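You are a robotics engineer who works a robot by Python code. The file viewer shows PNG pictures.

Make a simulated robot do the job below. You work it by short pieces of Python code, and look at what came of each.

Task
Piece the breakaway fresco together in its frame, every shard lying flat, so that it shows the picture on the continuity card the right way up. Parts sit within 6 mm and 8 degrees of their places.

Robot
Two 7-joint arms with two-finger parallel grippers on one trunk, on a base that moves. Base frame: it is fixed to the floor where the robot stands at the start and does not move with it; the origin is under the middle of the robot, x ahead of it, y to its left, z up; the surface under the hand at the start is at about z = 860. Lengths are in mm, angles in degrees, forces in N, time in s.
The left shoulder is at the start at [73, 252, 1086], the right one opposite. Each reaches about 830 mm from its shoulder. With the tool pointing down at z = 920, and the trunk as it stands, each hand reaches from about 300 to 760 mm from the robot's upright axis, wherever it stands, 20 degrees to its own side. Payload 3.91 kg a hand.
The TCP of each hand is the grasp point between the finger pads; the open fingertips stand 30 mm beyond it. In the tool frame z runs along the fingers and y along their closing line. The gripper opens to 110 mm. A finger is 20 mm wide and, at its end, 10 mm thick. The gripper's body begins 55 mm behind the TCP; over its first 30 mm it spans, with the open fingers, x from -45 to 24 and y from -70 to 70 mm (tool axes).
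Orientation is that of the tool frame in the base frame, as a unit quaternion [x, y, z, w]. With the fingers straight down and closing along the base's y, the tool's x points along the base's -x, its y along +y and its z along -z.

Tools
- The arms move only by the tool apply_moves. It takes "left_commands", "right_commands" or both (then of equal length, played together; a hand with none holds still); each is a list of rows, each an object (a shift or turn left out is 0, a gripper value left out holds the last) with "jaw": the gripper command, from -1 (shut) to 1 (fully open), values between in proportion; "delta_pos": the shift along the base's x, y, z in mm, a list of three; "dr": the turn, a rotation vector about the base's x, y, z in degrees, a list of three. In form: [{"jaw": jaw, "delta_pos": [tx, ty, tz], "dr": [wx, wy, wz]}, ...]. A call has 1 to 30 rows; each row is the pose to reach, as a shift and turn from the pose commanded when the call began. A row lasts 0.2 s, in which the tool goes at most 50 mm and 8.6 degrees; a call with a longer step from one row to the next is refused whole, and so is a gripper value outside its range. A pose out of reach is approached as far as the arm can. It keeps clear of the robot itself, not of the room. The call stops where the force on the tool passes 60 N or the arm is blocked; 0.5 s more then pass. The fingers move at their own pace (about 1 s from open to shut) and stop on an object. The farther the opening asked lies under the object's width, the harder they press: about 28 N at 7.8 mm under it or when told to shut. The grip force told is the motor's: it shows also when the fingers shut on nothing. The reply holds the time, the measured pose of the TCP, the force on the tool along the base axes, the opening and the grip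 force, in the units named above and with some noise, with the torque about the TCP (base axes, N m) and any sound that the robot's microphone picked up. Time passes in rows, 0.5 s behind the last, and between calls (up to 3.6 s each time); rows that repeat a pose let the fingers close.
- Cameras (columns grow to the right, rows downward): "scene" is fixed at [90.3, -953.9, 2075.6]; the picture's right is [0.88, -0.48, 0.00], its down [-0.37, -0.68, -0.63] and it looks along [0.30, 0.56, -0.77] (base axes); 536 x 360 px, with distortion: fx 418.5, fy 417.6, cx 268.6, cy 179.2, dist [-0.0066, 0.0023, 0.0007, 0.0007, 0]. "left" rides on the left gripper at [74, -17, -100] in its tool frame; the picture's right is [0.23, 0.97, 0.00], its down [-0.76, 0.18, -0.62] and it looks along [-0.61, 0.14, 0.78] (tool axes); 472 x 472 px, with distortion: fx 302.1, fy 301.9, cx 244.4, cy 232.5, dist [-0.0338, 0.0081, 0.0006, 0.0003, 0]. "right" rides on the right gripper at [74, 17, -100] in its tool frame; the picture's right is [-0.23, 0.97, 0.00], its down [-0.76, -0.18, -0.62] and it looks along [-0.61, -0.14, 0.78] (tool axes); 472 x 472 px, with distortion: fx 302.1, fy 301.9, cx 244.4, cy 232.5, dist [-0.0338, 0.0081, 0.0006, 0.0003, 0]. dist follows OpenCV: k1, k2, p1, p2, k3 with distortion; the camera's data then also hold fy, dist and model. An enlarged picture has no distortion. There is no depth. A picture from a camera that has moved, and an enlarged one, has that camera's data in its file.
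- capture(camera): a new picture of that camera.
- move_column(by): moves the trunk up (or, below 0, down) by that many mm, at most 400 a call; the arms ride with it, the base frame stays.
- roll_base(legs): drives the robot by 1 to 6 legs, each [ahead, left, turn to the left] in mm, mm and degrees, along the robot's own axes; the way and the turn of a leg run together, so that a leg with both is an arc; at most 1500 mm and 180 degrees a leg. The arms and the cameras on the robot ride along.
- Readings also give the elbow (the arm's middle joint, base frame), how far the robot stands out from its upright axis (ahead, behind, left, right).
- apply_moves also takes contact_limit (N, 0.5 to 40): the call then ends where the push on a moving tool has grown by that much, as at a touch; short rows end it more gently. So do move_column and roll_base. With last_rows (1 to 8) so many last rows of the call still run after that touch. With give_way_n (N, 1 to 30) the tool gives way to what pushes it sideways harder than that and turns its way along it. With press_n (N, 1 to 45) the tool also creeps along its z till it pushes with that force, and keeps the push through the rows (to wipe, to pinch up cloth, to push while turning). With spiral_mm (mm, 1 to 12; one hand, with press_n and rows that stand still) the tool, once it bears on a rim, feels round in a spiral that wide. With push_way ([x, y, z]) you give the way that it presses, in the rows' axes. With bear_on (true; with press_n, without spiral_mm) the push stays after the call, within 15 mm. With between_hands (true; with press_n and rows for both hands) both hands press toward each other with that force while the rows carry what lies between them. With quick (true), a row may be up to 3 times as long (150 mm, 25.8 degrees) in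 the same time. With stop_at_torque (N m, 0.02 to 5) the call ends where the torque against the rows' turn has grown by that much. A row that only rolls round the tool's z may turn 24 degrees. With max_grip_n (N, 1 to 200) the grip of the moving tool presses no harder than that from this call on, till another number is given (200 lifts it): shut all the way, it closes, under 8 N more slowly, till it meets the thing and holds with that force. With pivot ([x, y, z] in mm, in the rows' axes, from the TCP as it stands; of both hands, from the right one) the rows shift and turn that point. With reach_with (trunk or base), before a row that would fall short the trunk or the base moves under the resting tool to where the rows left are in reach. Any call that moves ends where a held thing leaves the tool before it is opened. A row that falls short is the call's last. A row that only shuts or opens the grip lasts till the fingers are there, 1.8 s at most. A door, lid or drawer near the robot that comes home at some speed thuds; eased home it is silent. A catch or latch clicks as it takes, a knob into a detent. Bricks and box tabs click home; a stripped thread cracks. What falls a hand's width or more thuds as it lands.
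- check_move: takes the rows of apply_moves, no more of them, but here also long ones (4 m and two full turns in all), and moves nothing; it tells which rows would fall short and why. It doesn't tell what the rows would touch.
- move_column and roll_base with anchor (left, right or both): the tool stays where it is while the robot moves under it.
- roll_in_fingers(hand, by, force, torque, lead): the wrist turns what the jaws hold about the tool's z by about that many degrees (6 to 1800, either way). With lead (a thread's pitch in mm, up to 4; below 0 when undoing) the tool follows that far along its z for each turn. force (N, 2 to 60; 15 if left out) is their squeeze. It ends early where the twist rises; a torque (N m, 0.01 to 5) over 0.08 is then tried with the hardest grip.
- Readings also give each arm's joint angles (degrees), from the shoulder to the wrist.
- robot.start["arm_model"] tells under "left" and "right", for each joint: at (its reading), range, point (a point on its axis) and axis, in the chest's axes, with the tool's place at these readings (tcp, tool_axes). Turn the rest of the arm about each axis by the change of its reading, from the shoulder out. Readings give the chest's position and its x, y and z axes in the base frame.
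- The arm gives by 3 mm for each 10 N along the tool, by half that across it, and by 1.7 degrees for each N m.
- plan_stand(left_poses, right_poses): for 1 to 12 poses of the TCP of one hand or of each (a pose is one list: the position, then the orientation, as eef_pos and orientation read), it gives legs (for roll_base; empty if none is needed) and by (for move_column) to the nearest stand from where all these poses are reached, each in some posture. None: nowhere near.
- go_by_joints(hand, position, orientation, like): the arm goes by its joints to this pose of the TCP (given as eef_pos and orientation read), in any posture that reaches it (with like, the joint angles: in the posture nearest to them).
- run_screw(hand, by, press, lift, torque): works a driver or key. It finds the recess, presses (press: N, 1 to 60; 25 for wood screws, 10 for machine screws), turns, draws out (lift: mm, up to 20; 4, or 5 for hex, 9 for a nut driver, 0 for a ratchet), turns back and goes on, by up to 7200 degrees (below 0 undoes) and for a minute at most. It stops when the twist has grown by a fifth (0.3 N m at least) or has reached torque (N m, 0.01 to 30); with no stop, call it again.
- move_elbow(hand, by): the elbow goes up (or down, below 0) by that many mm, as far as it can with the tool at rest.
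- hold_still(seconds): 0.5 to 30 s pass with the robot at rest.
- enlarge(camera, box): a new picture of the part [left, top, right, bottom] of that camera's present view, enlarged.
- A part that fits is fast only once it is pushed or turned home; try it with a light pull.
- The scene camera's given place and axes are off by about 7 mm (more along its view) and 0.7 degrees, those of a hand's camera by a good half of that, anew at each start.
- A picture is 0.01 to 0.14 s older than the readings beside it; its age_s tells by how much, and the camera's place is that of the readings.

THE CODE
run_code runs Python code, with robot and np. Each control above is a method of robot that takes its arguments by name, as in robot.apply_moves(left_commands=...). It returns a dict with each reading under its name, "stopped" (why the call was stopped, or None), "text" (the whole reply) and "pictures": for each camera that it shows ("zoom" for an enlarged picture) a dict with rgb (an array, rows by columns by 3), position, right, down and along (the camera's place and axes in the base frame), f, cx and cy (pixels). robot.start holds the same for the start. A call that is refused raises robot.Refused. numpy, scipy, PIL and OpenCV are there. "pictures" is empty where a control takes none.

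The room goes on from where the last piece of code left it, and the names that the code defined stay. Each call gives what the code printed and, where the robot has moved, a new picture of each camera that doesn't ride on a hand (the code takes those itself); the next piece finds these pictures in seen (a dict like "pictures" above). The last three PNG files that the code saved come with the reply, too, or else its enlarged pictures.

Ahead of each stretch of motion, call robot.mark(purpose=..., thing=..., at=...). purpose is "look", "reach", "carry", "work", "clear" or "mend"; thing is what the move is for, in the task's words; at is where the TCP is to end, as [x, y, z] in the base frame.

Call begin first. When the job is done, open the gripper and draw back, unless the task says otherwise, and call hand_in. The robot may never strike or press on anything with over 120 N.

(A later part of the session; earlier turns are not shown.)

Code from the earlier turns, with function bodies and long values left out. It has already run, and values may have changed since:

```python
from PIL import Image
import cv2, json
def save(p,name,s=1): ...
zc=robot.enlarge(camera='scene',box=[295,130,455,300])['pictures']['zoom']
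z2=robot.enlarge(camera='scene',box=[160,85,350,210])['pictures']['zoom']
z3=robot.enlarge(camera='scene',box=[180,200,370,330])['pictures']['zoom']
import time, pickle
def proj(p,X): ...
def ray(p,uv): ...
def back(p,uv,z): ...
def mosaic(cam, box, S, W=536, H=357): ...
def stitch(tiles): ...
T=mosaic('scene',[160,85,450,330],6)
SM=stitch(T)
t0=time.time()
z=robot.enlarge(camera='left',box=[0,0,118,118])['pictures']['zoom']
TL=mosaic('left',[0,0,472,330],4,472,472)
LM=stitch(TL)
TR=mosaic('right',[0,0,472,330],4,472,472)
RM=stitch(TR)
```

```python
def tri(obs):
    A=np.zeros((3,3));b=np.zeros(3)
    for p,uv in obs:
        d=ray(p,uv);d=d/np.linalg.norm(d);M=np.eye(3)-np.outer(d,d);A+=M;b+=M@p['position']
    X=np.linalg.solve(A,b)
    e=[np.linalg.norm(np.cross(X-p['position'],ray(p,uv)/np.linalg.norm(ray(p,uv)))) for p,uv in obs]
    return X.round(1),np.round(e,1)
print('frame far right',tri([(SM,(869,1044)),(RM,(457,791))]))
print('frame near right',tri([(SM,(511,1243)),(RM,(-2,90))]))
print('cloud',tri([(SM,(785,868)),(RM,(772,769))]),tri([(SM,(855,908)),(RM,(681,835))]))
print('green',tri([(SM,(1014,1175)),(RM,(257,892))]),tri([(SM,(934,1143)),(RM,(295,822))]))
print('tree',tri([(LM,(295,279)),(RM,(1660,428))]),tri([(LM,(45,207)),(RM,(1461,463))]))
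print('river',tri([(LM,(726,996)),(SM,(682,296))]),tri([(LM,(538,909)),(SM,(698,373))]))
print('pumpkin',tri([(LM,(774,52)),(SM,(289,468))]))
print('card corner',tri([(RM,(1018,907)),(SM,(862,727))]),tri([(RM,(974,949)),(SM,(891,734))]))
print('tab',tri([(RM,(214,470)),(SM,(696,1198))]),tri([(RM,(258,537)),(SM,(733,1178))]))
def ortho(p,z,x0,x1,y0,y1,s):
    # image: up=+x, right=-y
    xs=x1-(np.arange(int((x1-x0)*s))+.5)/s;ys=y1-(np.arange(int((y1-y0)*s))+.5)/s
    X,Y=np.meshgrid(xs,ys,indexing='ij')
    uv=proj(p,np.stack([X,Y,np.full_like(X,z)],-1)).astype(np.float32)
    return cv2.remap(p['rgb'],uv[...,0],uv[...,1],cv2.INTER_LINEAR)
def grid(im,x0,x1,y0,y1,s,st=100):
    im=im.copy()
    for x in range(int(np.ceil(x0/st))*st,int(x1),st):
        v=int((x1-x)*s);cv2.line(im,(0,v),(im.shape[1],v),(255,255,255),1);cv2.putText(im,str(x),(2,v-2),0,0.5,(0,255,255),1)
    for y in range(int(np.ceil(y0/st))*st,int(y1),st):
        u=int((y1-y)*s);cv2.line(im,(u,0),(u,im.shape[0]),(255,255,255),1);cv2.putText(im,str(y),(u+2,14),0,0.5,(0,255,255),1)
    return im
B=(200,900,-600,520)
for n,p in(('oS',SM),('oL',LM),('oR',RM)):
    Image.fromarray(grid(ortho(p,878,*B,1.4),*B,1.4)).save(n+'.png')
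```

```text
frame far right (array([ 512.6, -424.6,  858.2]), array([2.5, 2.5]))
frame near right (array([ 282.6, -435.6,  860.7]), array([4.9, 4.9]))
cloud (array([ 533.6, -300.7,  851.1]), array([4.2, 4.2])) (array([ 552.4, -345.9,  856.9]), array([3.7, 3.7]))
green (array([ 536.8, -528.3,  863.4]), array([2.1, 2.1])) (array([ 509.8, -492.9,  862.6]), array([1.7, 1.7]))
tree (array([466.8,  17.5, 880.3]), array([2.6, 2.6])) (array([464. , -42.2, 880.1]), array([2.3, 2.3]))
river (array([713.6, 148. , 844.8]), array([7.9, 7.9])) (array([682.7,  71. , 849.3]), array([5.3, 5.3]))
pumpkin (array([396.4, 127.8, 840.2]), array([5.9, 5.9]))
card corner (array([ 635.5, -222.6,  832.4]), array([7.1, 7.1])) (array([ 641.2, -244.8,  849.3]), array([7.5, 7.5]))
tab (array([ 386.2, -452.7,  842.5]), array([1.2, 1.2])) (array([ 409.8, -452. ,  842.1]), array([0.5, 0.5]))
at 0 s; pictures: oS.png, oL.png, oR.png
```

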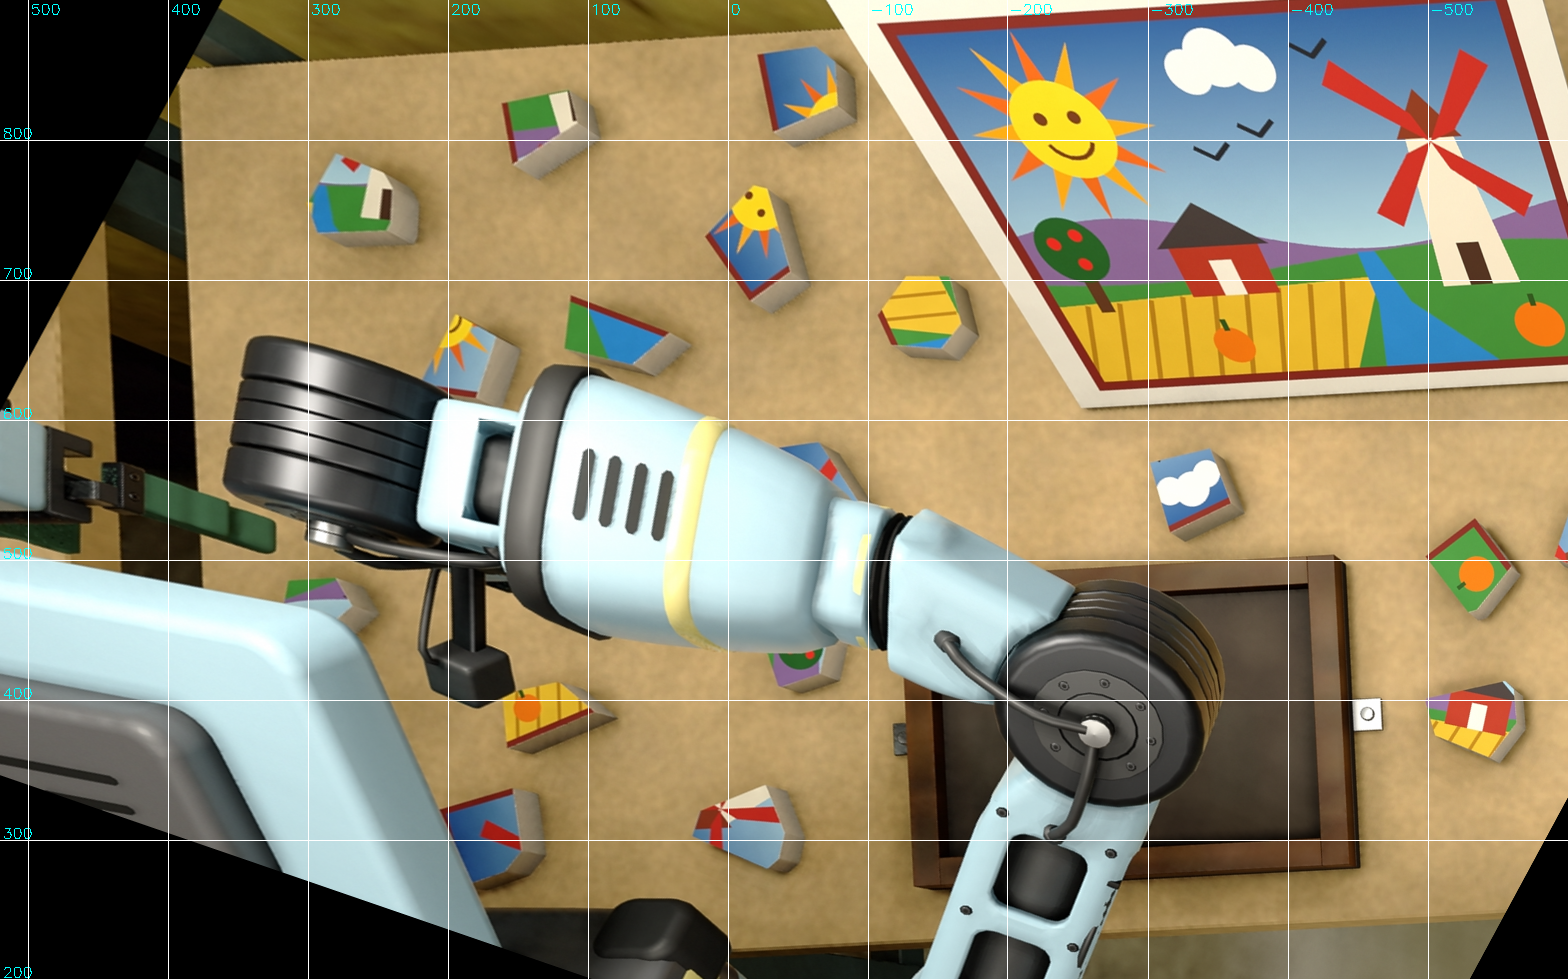

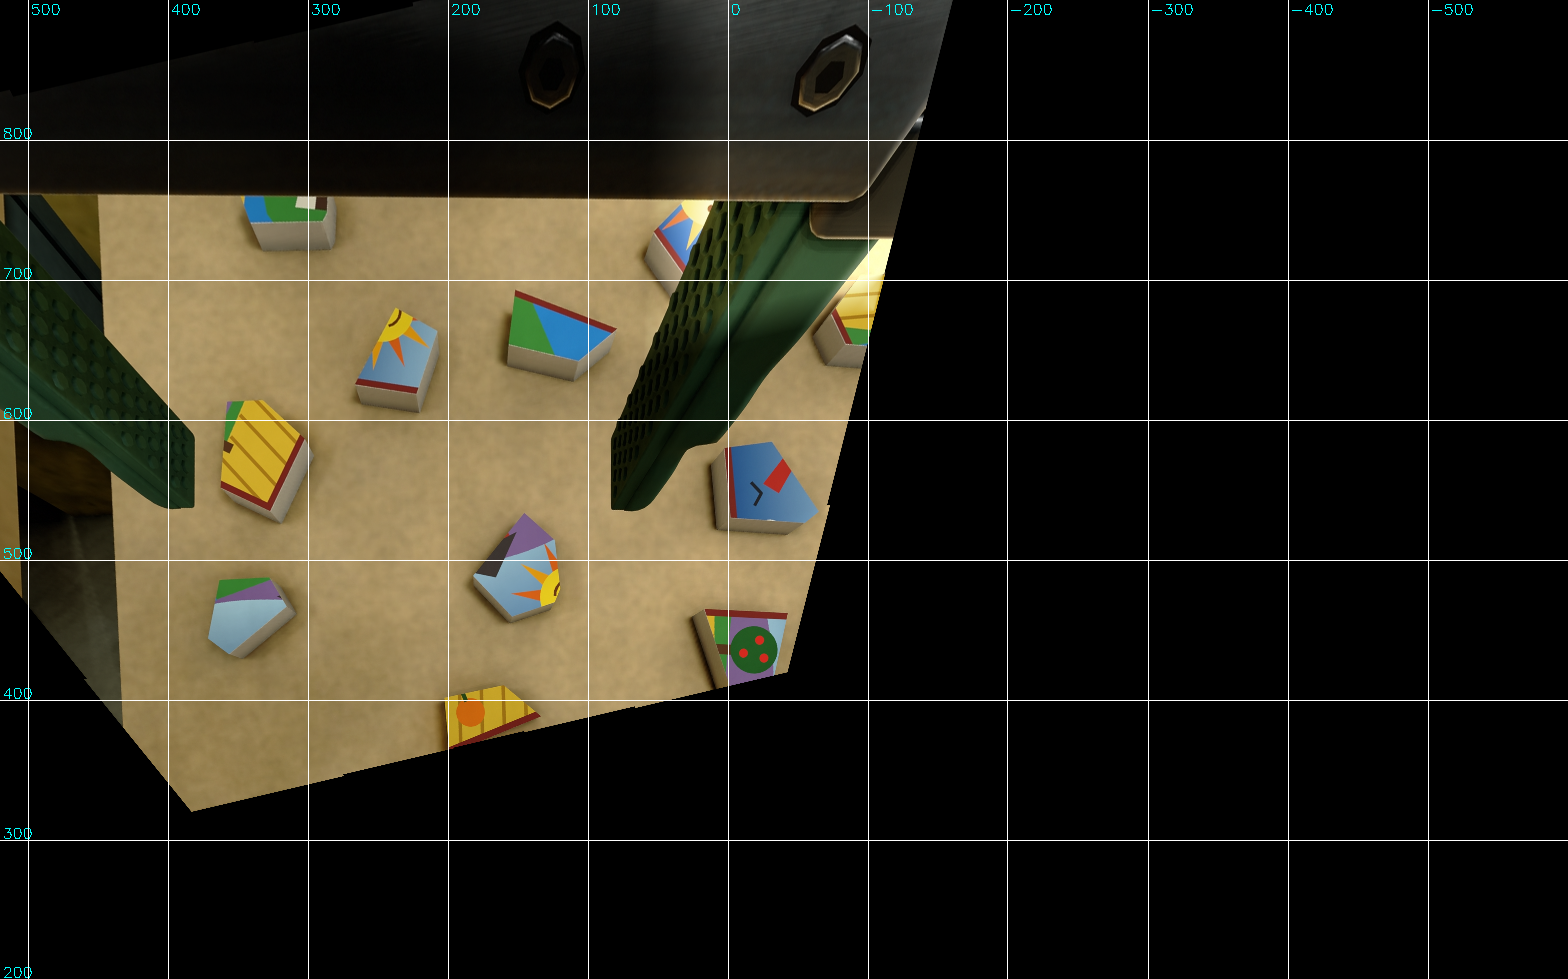

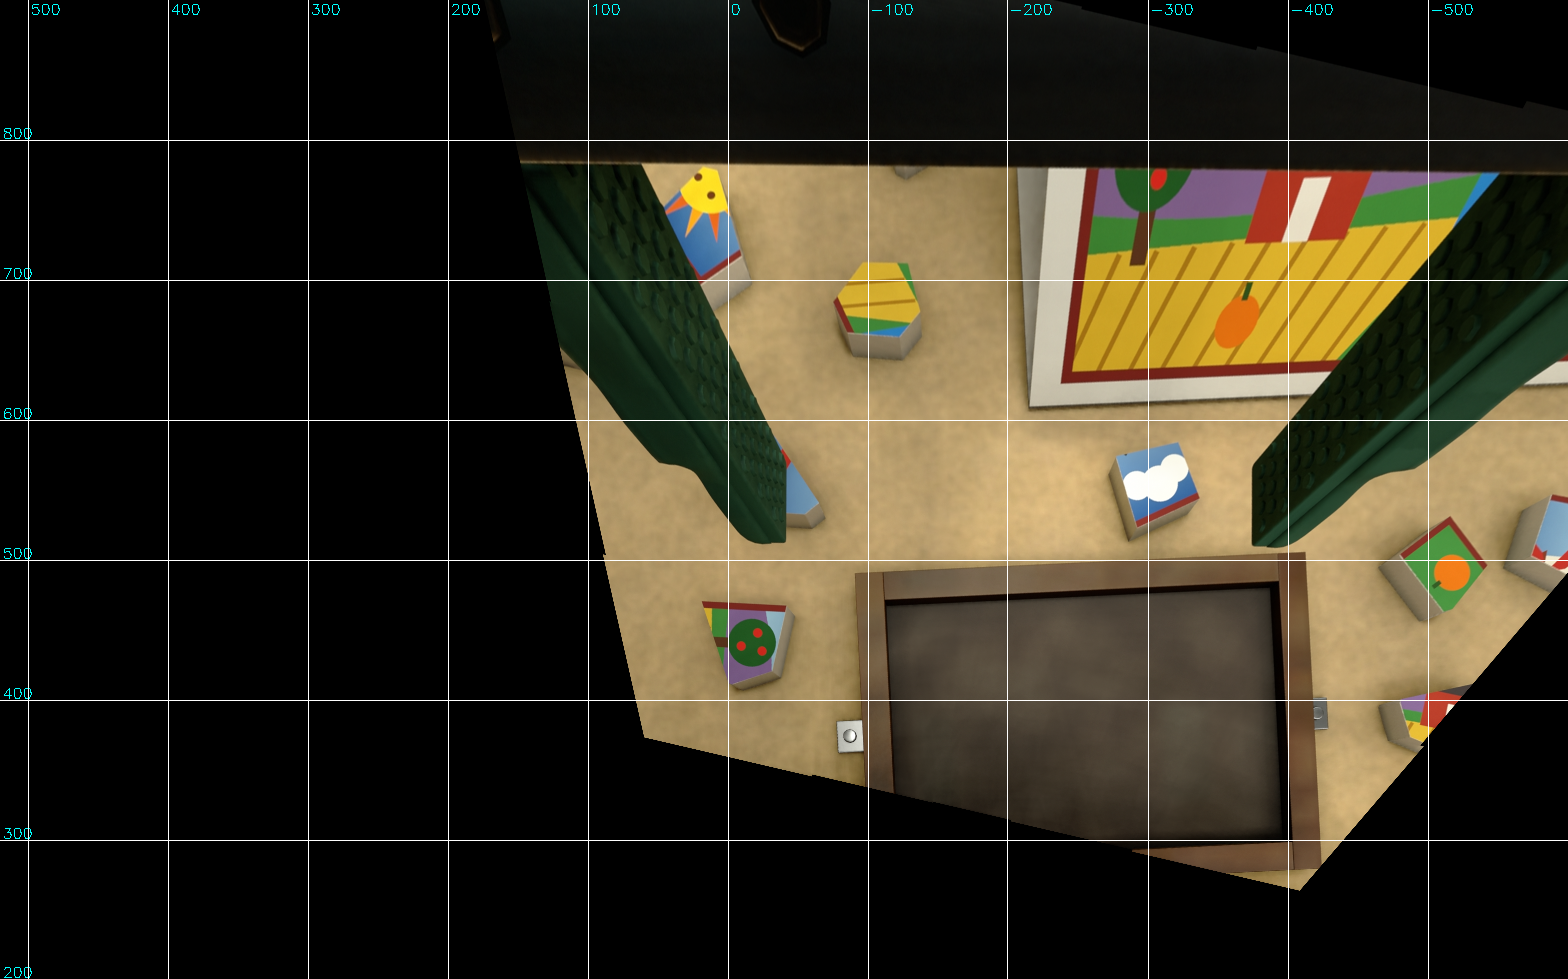

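```python
print(json.dumps(robot.start['arm_model'],default=lambda a:np.asarray(a).tolist()))
def fitline(pts):
    pts=np.asarray(pts);c=pts.mean(0);u,s,vt=np.linalg.svd(pts-c);n=vt[1]
    for _ in range(4):
        r=(pts-c)@n;k=np.abs(r)<max(2.0*np.median(np.abs(r))*1.48,0.15)
        c=pts[k].mean(0);n=np.linalg.svd(pts[k]-c,full_matrices=False)[2][1]
    return np.r_[n,-n@c]
from scipy.ndimage import map_coordinates, gaussian_filter1d
def refine_edge(img,a,b,w=4,n=40,m=0.12):
    a=np.array(a,float);b=np.array(b,float);d=(b-a)/np.linalg.norm(b-a);nn=np.array([d[1],-d[0]])
    ts=np.linspace(m,1-m,n);ss=np.arange(-w-3,w+3.01,0.25)
    P=a+(b-a)*ts[:,None,None]+ss[None,:,None]*nn
    v=np.stack([map_coordinates(img[...,c].astype(np.float32),[P[...,1],P[...,0]],order=1,mode='nearest') for c in range(3)],-1)
    g=np.linalg.norm(gaussian_filter1d(v,3,axis=1,order=1),axis=-1);g[:,np.abs(ss)>w]=0
    k=g.argmax(1)
    return fitline(P[np.arange(n),k])
def refine_poly(img,V,w=4):
    V=np.array(V,float);n=len(V)
    Ls=[refine_edge(img,V[i],V[(i+1)%n],w) for i in range(n)]
    o=[]
    for i in range(n):
        x=np.cross(Ls[i-1],Ls[i]);x=x[:2]/x[2]
        o.append(x if np.linalg.norm(x-V[i])<2*w else V[i])
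    return np.array(o)
cardS=refine_poly(SM['rgb'],[(1104,404),(1605,903),(1310,1238),(891,734)],3);print(cardS)
# aspect from vanishing geometry
Kinv=lambda uv:np.array([(uv[0]-SM['cx'])/SM['f'],(uv[1]-SM['cy'])/SM['f'],1])
Hh=cv2.getPerspectiveTransform(np.float32([[0,0],[1,0],[1,1],[0,1]]),np.float32([Kinv(c)[:2] for c in cardS]))
print('aspect',np.linalg.norm(Hh[:,0])/np.linalg.norm(Hh[:,1]),Hh[:,0]@Hh[:,1]/np.linalg.norm(Hh[:,0])/np.linalg.norm(Hh[:,1]))
Hc=cv2.getPerspectiveTransform(np.float32([[0,0],[1400,0],[1400,900],[0,900]])-0.5,np.float32(cardS))
card=cv2.warpPerspective(SM['rgb'],Hc,(1400,900),flags=cv2.INTER_CUBIC|cv2.WARP_INVERSE_MAP)
Image.fromarray(card).save('card.png')
```

```text
{"left": {"at": [137.3, 40.53, -70.09, 105.32, 112.15, -115.17, 72.15], "range": [[-66.0, 170.0], [-23.0, 147.0], [-147.0, 147.0], [2.0, 144.0], [-164.0, 164.0], [-115.0, 115.0], [-172.0, 172.0]], "point": [[20.0, 182.0, 0.0], [20.0, 252.0, 0.0], [71.5, 316.9, 55.8], [196.5, 446.8, 206.3], [214.8, 375.3, 277.8], [219.5, 195.5, 384.0], [247.6, 195.5, 336.7]], "axis": [[0.0, -1.0, 0.0], [-0.7349, 0.0, 0.6782], [-0.5154, -0.6498, -0.5586], [0.8411, -0.2588, -0.475], [-0.0221, 0.861, -0.5082], [-0.8177, -0.308, -0.4863], [-0.5112, 0.0002, 0.8595]], "slides": [false, false, false, false, false, false, false], "tcp": [316.6, 195.4, 220.7], "tool_axes": [[-0.8595, -0.0015, -0.5112], [-0.0012, 1.0, -0.001], [0.5112, -0.0002, -0.8595]]}, "right": {"at": [144.09, 40.08, -69.63, 109.55, -58.53, 115.16, -100.01], "range": [[-66.0, 170.0], [-23.0, 147.0], [-147.0, 147.0], [2.0, 144.0], [-164.0, 164.0], [-115.0, 115.0], [-172.0, 172.0]], "point": [[20.0, -182.0, 0.0], [20.0, -252.0, 0.0], [64.8, -316.3, 61.9], [171.5, -444.8, 227.0], [176.8, -368.2, 295.3], [159.7, -182.0, 388.4], [187.8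, -182.0, 341.2]], "axis": [[0.0, -1.0, 0.0], [0.8099, 0.0, -0.5865], [0.4487, -0.6439, 0.6197], [-0.8907, -0.2663, 0.3683], [-0.0822, 0.8914, 0.4458], [-0.8463, 0.1738, -0.5036], [0.5114, -0.0001, -0.8594]], "slides": [false, false, false, false, false, false, false], "tcp": [256.8, -182.0, 225.2], "tool_axes": [[-0.8594, 0.0, -0.5114], [0.0, 1.0, -0.0001], [0.5114, -0.0001, -0.8594]]}}
[[1102.96003127  403.30622546]
 [1604.79649008  902.47453791]
 [1308.89011927 1238.50380645]
 [ 890.05647656  733.15680319]]
aspect 1.517449100879883 -0.0009812765422054035
at 0 s; pictures: card.png
```

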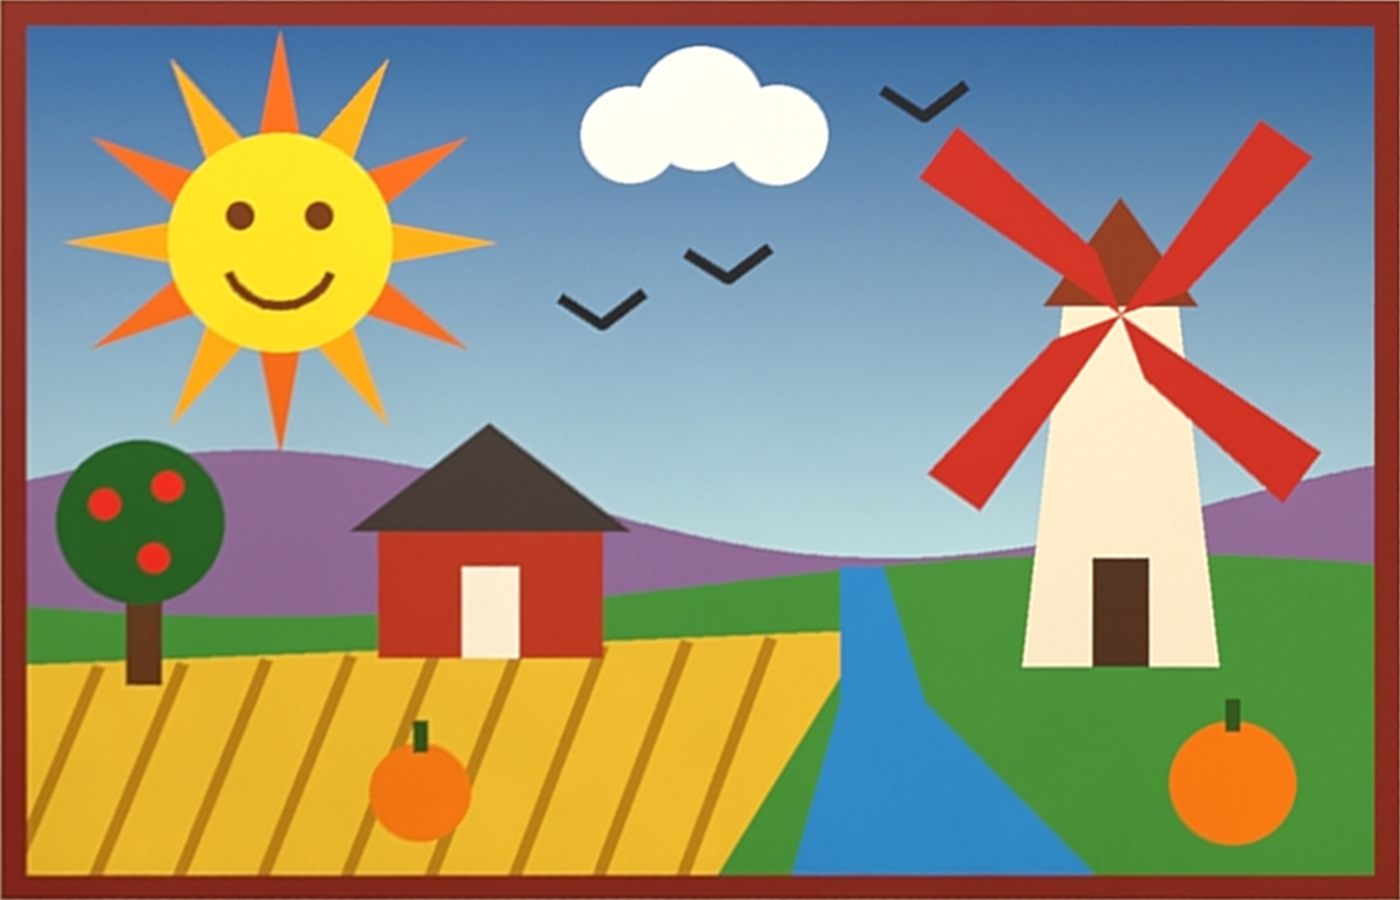

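```python
def crop_sheet(p,centers,r=75,s=3,cols=4,name='sheet.png',polys=None):
    tiles=[]
    for i,(cx,cy) in enumerate(centers):
        M=np.array([[s,0,-(cx-r)*s],[0,s,-(cy-r)*s]],float)
        im=cv2.warpAffine(p['rgb'],M,(2*r*s,2*r*s),flags=cv2.INTER_CUBIC)
        for k in range(int(np.ceil((cx-r)/20))*20,cx+r,20):
            u=int((k-cx+r)*s);cv2.line(im,(u,0),(u,8),(0,0,0),1);cv2.putText(im,str(k),(u-14,20),0,0.38,(0,0,0),1)
        for k in range(int(np.ceil((cy-r)/20))*20,cy+r,20):
            u=int((k-cy+r)*s);cv2.line(im,(0,u),(8,u),(0,0,0),1);cv2.putText(im,str(k),(10,u+4),0,0.38,(0,0,0),1)
        if polys is not None:
            cv2.polylines(im,[((np.array(polys[i])-[cx-r,cy-r])*s*16).astype(np.int32)],True,(255,0,255),1,cv2.LINE_AA,4)
        tiles.append(im)
    while len(tiles)%cols: tiles.append(np.zeros_like(tiles[0]))
    Image.fromarray(np.vstack([np.hstack(tiles[i:i+cols]) for i in range(0,len(tiles),cols)])).save(name)
crop_sheet(SM,[(657,140),(817,220),(992,378),(828,408),(860,560),(665,345),(260,440),(120,440),(240,640),(957,1200),(783,1300),(1087,1345)])
```

```text
at 0 s; pictures: sheet.png
```

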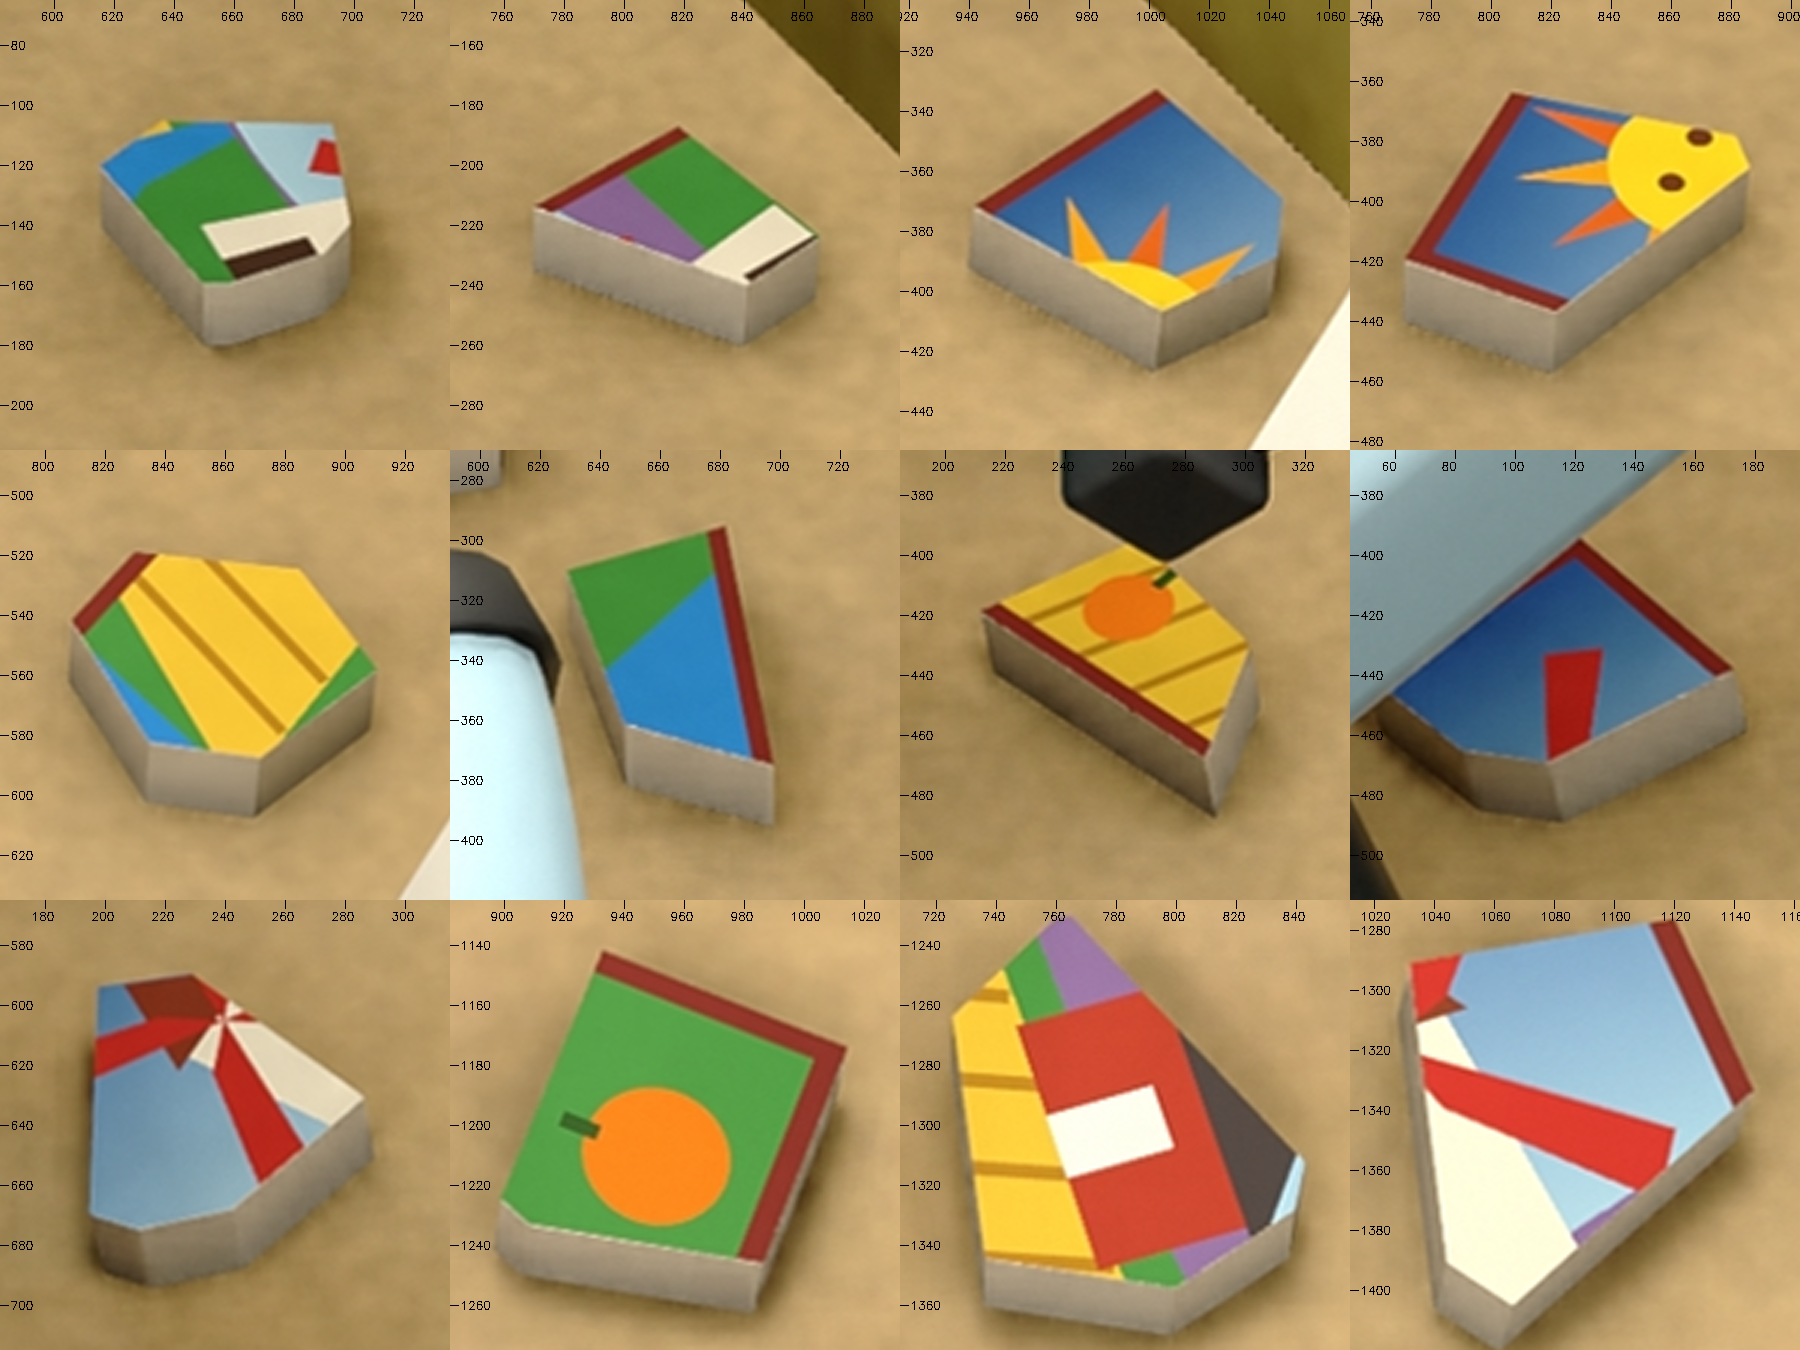

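```python
from scipy.spatial.transform import Rotation as Rot
from scipy.optimize import least_squares
raw={
('S',1):[(616,119.5),(640,105),(693,106.5),(699,138.5),(688,150),(658,159),(652,159)],
('S',2):[(770,213.5),(818,187.5),(864.5,223.5),(841,239.5)],
('S',3):[(941.5,372),(1002.5,332.5),(1044,368),(1042,388),(1004.5,406)],
('S',4):[(771.5,419),(807,364),(881.5,378),(886.5,388.5),(822,436.5)],
('S',5):[(809,542),(830,519),(885,525),(910,558),(871.5,587.5),(835,582.5)],
('S',6):[(629,310.5),(682,295.5),(697.5,374),(649,361.5)],
('S',11):[(212.5,418),(260.5,396.5),(301,430),(287.5,467)],
('S',14):[(53,444),(122,394),(172,438.5),(111,469),(83,465)],
('S',15):[(197.5,593.5),(228.5,589.5),(286.5,631.5),(243,667.5),(211.5,674.5),(195,669.5)],
('S',16):[(785,868),(851,814),(902,864),(855,908)],
('S',17):[(933,1141.5),(1014,1174),(986,1245.5),(908,1232.5),(899,1225.5)],
('S',18):[(762,1230),(766,1231),(843,1312),(839,1328),(801,1353.5),(736,1344.5),(725.5,1263)],
('S',19):[(1032,1291),(1120,1276.5),(1146,1333.5),(1066,1405),(1044,1391)],
('L',11):[(1067,-5),(1039,194),(867,189),(774,52)],
('L',10):[(703,398),(817,386),(894,514),(754,625),(690,551),(685,432)],
('L',9):[(1345,541),(1526,461),(1553,511),(1461,634),(1353,614)],
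('L',12):[(27,470),(59,451),(255,506),(292,662),(182,652)],
('L',6):[(748,922),(726,996),(538,909),(615,875)],
('L',7):[(937,883),(1048,918),(941,1010),(876,966)],
('L',8):[(1292,745),(1367,806),(1286,936),(1223,927),(1171,853)],
('R',13):[(1501,293),(1606,232),(1615,234),(1660,428),(1461,463)],
('R',16):[(772,769),(848,869),(752,906),(681,835)],
('R',17):[(295,822),(257,892),(143,835),(146,755),(156,748)],
('R',5):[(1341,950),(1367,986),(1322,1041),(1250,1047),(1223,995),(1251,958)],
}
CAM={'S':SM,'L':LM,'R':RM}
ref={k:refine_poly(CAM[k[0]]['rgb'],v,2.0) for k,v in raw.items()}
for c in 'SLR':
    ks=[k for k in ref if k[0]==c]
    if c=='S': crop_sheet(CAM[c],[tuple(np.mean(ref[k],0).astype(int)) for k in ks],75,2,5,f'sh{c}.png',[ref[k] for k in ks])
    else: crop_sheet(CAM[c],[tuple(np.mean(ref[k],0).astype(int)) for k in ks],170,1,4,f'sh{c}.png',[ref[k] for k in ks])
fRi=refine_poly(RM['rgb'],[(111,153),(1155,-240),(1240,526),(476,734)],3);print(fRi)
```

```text
[[ 106.82602225  149.72919738]
 [1155.         -240.        ]
 [1240.63478553  525.82717881]
 [ 474.60770033  734.37905541]]
at 0 s; pictures: shS.png, shL.png, shR.png
```

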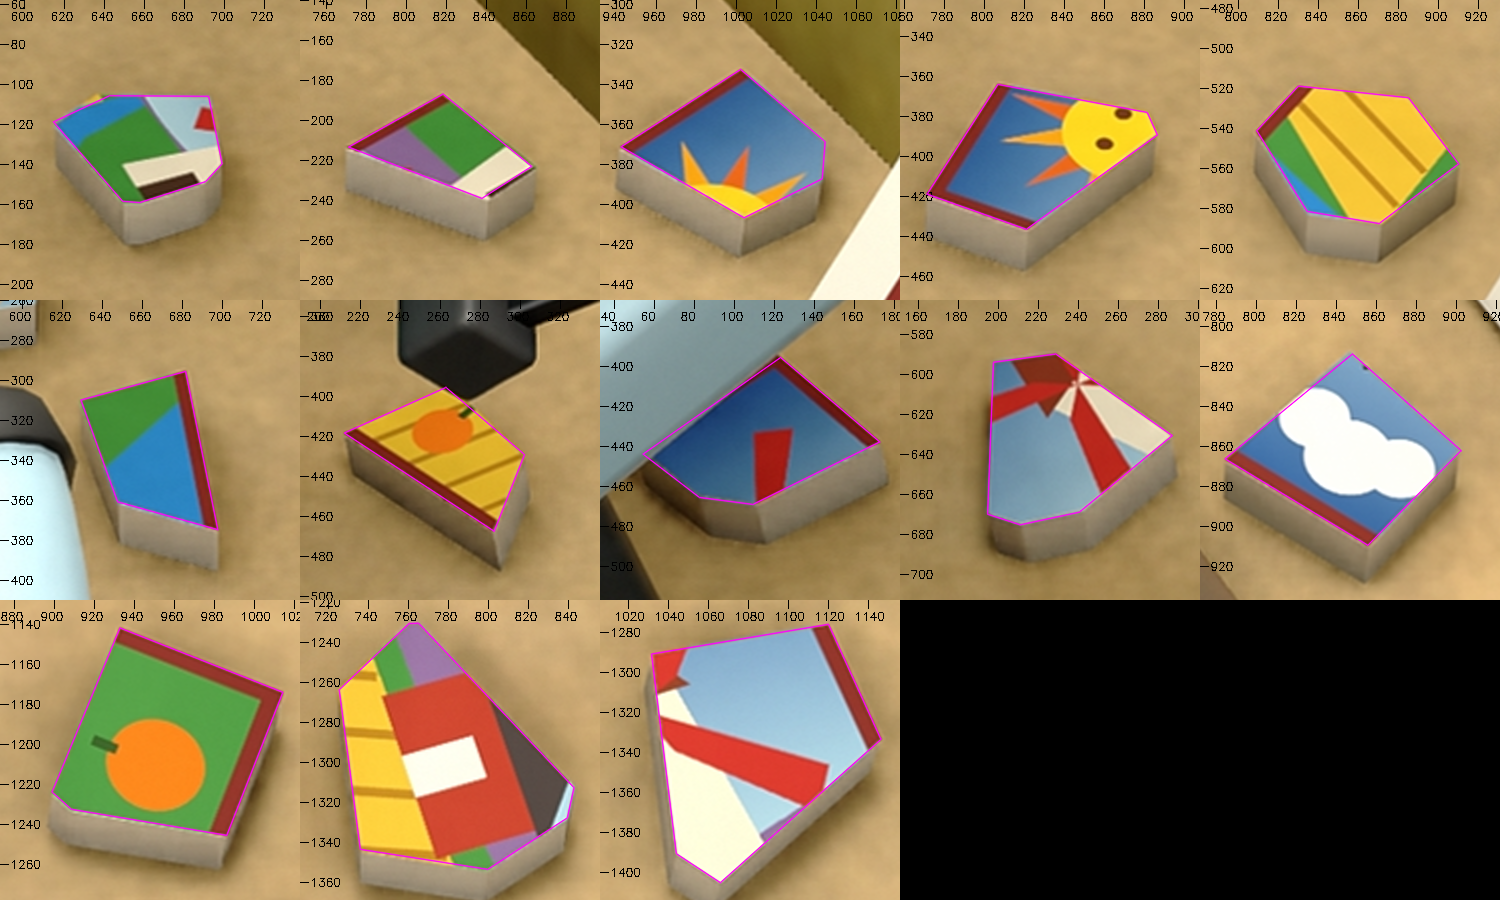

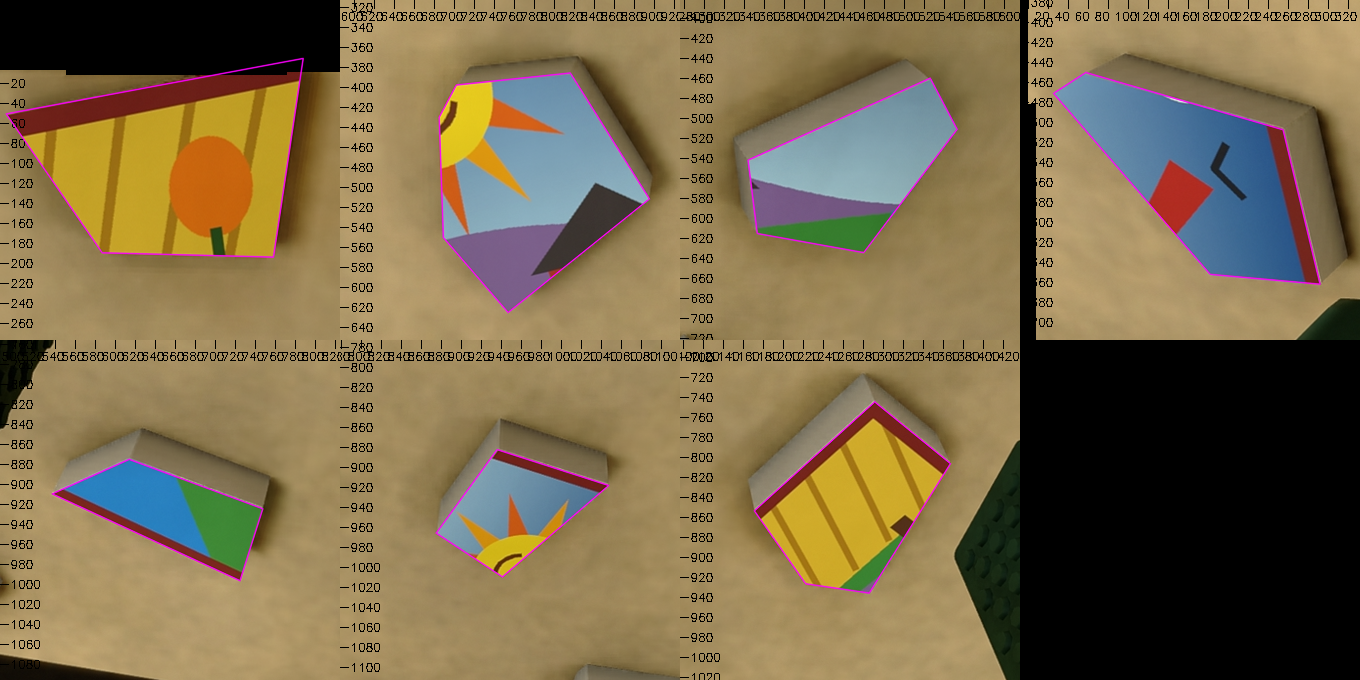

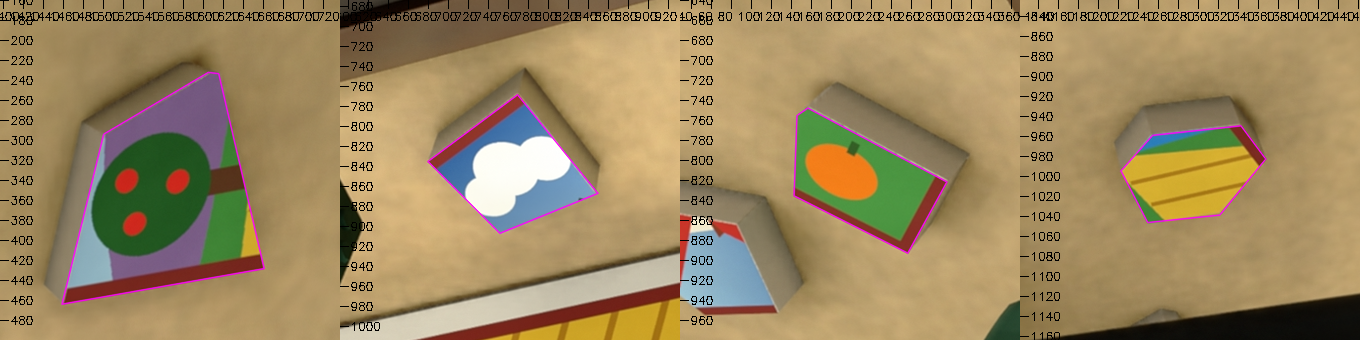

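```python
def corr(p,d):
    # d: rotvec(deg) in base, shift(mm)
    R=Rot.from_rotvec(np.radians(d[:3])).as_matrix();o=dict(p)
    for k in('right','down','along'):o[k]=R@p[k]
    o['position']=p['position']+d[3:6];return o
def orthon(p):
    M=np.stack([p['right'],p['down'],p['along']],1);u,s,vt=np.linalg.svd(M);M=u@vt
    p['right'],p['down'],p['along']=M.T;return p
for p in CAM.values():orthon(p)
pairs=[]
for a,b,n in(('S','R',16),('S','R',17),('S','R',5),('S','L',6),('S','L',11)):
    for i,(u,v) in enumerate(zip(ref[a,n],ref[b,n])):
        if n==11 and i==0: continue
        pairs.append((a,u,b,v,0))
pairs+=[('L',(295,279),'R',ref['R',13][3],0),('L',(45,207),'R',ref['R',13][4],0),('L',(27,470),'R',(1388,684),0),('L',(59,451),'R',(1415,658),0),
 ('L',(88,72),'R',(1523.5,340.5),0),('L',(157,107),'R',(1575,341),0),('L',(114,139),'R',(1531.5,383.5),0),
 ('S',(869,1044),'R',(457,791),1),('S',(511,1243),'R',(-2,90),1),('S',(862,727),'R',(1018,907),2),
 ('S',ref['S',4][0],'L',(471,1030),0),('S',ref['S',4][4],'R',(1521,1015),0),('S',ref['S',1][0],'L',(1139,1145),0),('S',(696,1198),'R',(214,470),3),('S',(733,1178),'R',(258,537),3)]
bott=[('S',(1004.5,406),(1002.5,426)),('S',(822,436.5),(820.5,457)),('S',(841,239.5),(840,259.5)),('S',(697.5,374),(697.5,394.5)),('L',(937,883),(939,852)),('L',(1292,745),(1282,717)),('L',(615,875),(627,845)),('R',(772,769),(777,743)),('R',(295,822),(318,794)),('L',(295,279),(328,265))]
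def res(x,pr=False):
    C={c:corr(CAM[c],x[6*i:6*i+6]) for i,c in enumerate('SLR')};zs=x[18:23]
    r=[]
    for a,u,b,v,k in pairs: r+=list((back(C[a],u,zs[k])-back(C[b],v,zs[k]))[:2]/(0.4 if k==0 else 0.8))
    for a,u,v in bott: r+=list((back(C[a],u,zs[0])-back(C[a],v,zs[4]))[:2]/0.5)
    if pr: print(np.round(np.array(r).reshape(-1,2),1).tolist())
    r+=list(x[:3]/0.7)+list(x[3:6]/9)+list(x[6:9]/0.3)+list(x[9:12]/3)+list(x[12:15]/0.3)+list(x[15:18]/3)
    return np.array(r)
s=least_squares(res,np.r_[np.zeros(18),880,875,860,862,860],loss='soft_l1');x=s.x
print(x[:18].reshape(3,6).round(2),x[18:].round(1));res(x,True)
C0={c:corr(CAM[c],x[6*i:6*i+6]) for i,c in enumerate('SLR')};ZT=x[18];ZF=x[19]
print(np.sqrt(np.diag(np.linalg.inv(s.jac.T@s.jac))).round(2))
fr=back(C0['R'],[(111,153),(1240.6,525.8),(474.6,734.4),(457,791),(1308,567),(-2,90),(1165,10)],ZF);print(fr.round(1))
print(np.linalg.norm(fr[0]-fr[2]),np.linalg.norm(fr[1]-fr[2]),np.linalg.norm(fr[3]-fr[4]),np.linalg.norm(fr[3]-fr[5]))
print(back(C0['S'],[(244,807),(511,1243),(869,1044)],ZF).round(1))
```

```text
[[  0.57  -0.05   0.03   1.35  25.85  -5.9 ]
 [ -0.25  -0.27  -0.06   1.27 -11.17   3.56]
 [ -0.42  -0.45   0.1   -1.46   2.57  -2.15]] [894.7 892.8 877.4 876.8 875.7]
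[[-0.5, 1.7], [1.4, -4.2], [0.5, -0.7], [-0.1, 0.8], [-0.4, 0.5], [0.3, -0.1], [0.2, -0.4], [-0.1, -0.3], [-0.1, 0.7], [1.1, -0.0], [1.1, 0.2], [-2.2, -1.0], [2.0, 0.6], [0.2, 0.3], [0.6, 0.4], [0.2, -0.5], [-0.2, -0.5], [0.6, 0.5], [-0.7, 1.2], [-4.5, -2.2], [0.5, 0.5], [0.6, 0.5], [-0.1, 0.1], [0.6, 0.2], [-0.8, 0.2], [-0.3, 3.0], [-0.3, -0.5], [-0.2, -0.4], [0.0, -0.4], [-1.2, 0.3], [1.2, -0.7], [-0.3, -0.1], [-113.6, -79.1], [-5.1, -1.5], [0.2, 1.1], [-0.7, 0.0], [-1.0, 0.0], [-1.3, 0.4], [0.5, 0.6], [-1.0, -0.3], [-0.1, 0.7], [0.4, -0.3], [0.1, -1.2], [-0.6, 0.5], [-0.2, 1.7], [0.3, -0.7], [0.2, -0.2]]
[ 0.14  0.13  0.2   5.19 12.2  10.62  0.14  0.25  0.21  2.6   6.59  3.59
  0.13  0.17  0.21  2.55  4.43  3.34  6.59  6.61  6.88  6.78  6.82]
[[ 301.4 -393.4  892.8]
 [ 466.4 -113.5  892.8]
 [ 480.7 -385.   892.8]
 [ 500.8 -402.9  892.8]
 [ 484.7  -93.6  892.8]
 [ 283.2 -412.3  892.8]
 [ 334.2 -120.7  892.8]]
179.4937681028844 271.86060272315683 309.7841695255548 217.83610181376784
[[ 267.5 -104.6  892.8]
 [ 284.2 -412.9  892.8]
 [ 499.9 -402.7  892.8]]
at 0 s; pictures: none, as the robot has not moved
```

```python
pairs=[q for i,q in enumerate(pairs) if i not in (32,33,1,19)]
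def res(x,pr=False):
    C={c:corr(CAM[c],x[6*i:6*i+6]) for i,c in enumerate('SLR')};zs=x[18:23]
    r=[]
    for a,u,b,v,k in pairs: r+=list((proj(C[a],back(C[b],v,zs[k]))-u)/(1.0 if k==0 else 1.5))
    for a,u,v in bott:
        X=back(C[a],u,zs[0]);X[2]=zs[4];r+=list((proj(C[a],X)-v)/1.0)
    if pr: print(np.round(np.array(r).reshape(-1,2),1).tolist())
    r+=list(x[:3]/0.7)+list(x[3:6]/9)+list(x[6:9]/0.3)+list(x[9:12]/3)+list(x[12:15]/0.3)+list(x[15:18]/3)
    return np.array(r)
s=least_squares(res,np.r_[np.zeros(18),880,875,860,862,860]);x=s.x
print(x[:18].reshape(3,6).round(2),x[18:].round(1));res(x,True)
C0={c:corr(CAM[c],x[6*i:6*i+6]) for i,c in enumerate('SLR')};ZT=x[18];ZF=x[19]
print(np.sqrt(np.diag(np.linalg.inv(s.jac.T@s.jac))).round(2))
fr=back(C0['R'],[(111,153),(1240.6,525.8),(474.6,734.4),(457,791),(1308,567),(-2,90),(1165,10)],ZF);print(fr.round(1))
print(np.linalg.norm(fr[0]-fr[2]),np.linalg.norm(fr[1]-fr[2]),np.linalg.norm(fr[3]-fr[4]),np.linalg.norm(fr[3]-fr[5]))
print(back(C0['S'],[(244,807),(511,1243),(869,1044)],ZF).round(1))
```

```text
[[ 0.61  0.02  0.12 -1.38  6.81 11.1 ]
 [-0.54 -0.36 -0.12  1.51 -1.49  1.14]
 [-0.26 -0.36  0.25 -1.36  0.73 -2.37]] [885.1 883.7 867.4 867.2 865.8]
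[[1.0, 1.1], [-0.6, -0.1], [0.4, 0.7], [0.4, 0.2], [-0.6, -0.2], [-0.5, -0.4], [-0.1, -0.2], [0.4, 0.5], [-0.7, -0.1], [-0.6, -0.1], [0.8, -1.4], [-0.9, 0.4], [-0.0, -0.1], [-0.2, 0.1], [-0.1, -0.2], [0.3, -0.3], [0.3, 0.2], [1.0, 0.2], [-0.4, -0.1], [-0.6, -0.1], [0.1, -0.0], [-0.4, -1.1], [1.5, 1.2], [-3.3, -0.5], [0.6, 0.7], [0.4, 0.2], [0.6, -0.1], [0.8, -0.5], [-1.5, 0.2], [0.1, -0.2], [0.3, 0.9], [0.6, -0.3], [0.8, -0.5], [-1.0, 0.1], [0.1, -0.5], [-0.4, 0.3], [-0.2, -0.4], [-0.2, 0.4], [-1.4, -0.2], [0.9, -0.4], [1.9, -0.4], [-0.7, 0.7], [-0.2, 0.4]]
[0.12 0.14 0.19 4.7  6.34 6.17 0.14 0.18 0.2  2.26 2.56 2.2  0.11 0.13
 0.19 2.19 2.3  2.19 3.28 3.34 3.57 3.42 3.39]
[[ 301.1 -399.4  883.7]
 [ 469.4 -112.7  883.7]
 [ 484.3 -390.2  883.7]
 [ 504.9 -408.4  883.7]
 [ 488.   -92.2  883.7]
 [ 282.6 -418.9  883.7]
 [ 333.9 -120.4  883.7]]
183.447555451531 277.90982114778205 316.6525841219428 222.6008416152616
[[ 266.2 -103.8  883.7]
 [ 283.6 -419.2  883.7]
 [ 504.1 -408.5  883.7]]
at 0 s; pictures: none, as the robot has not moved
```

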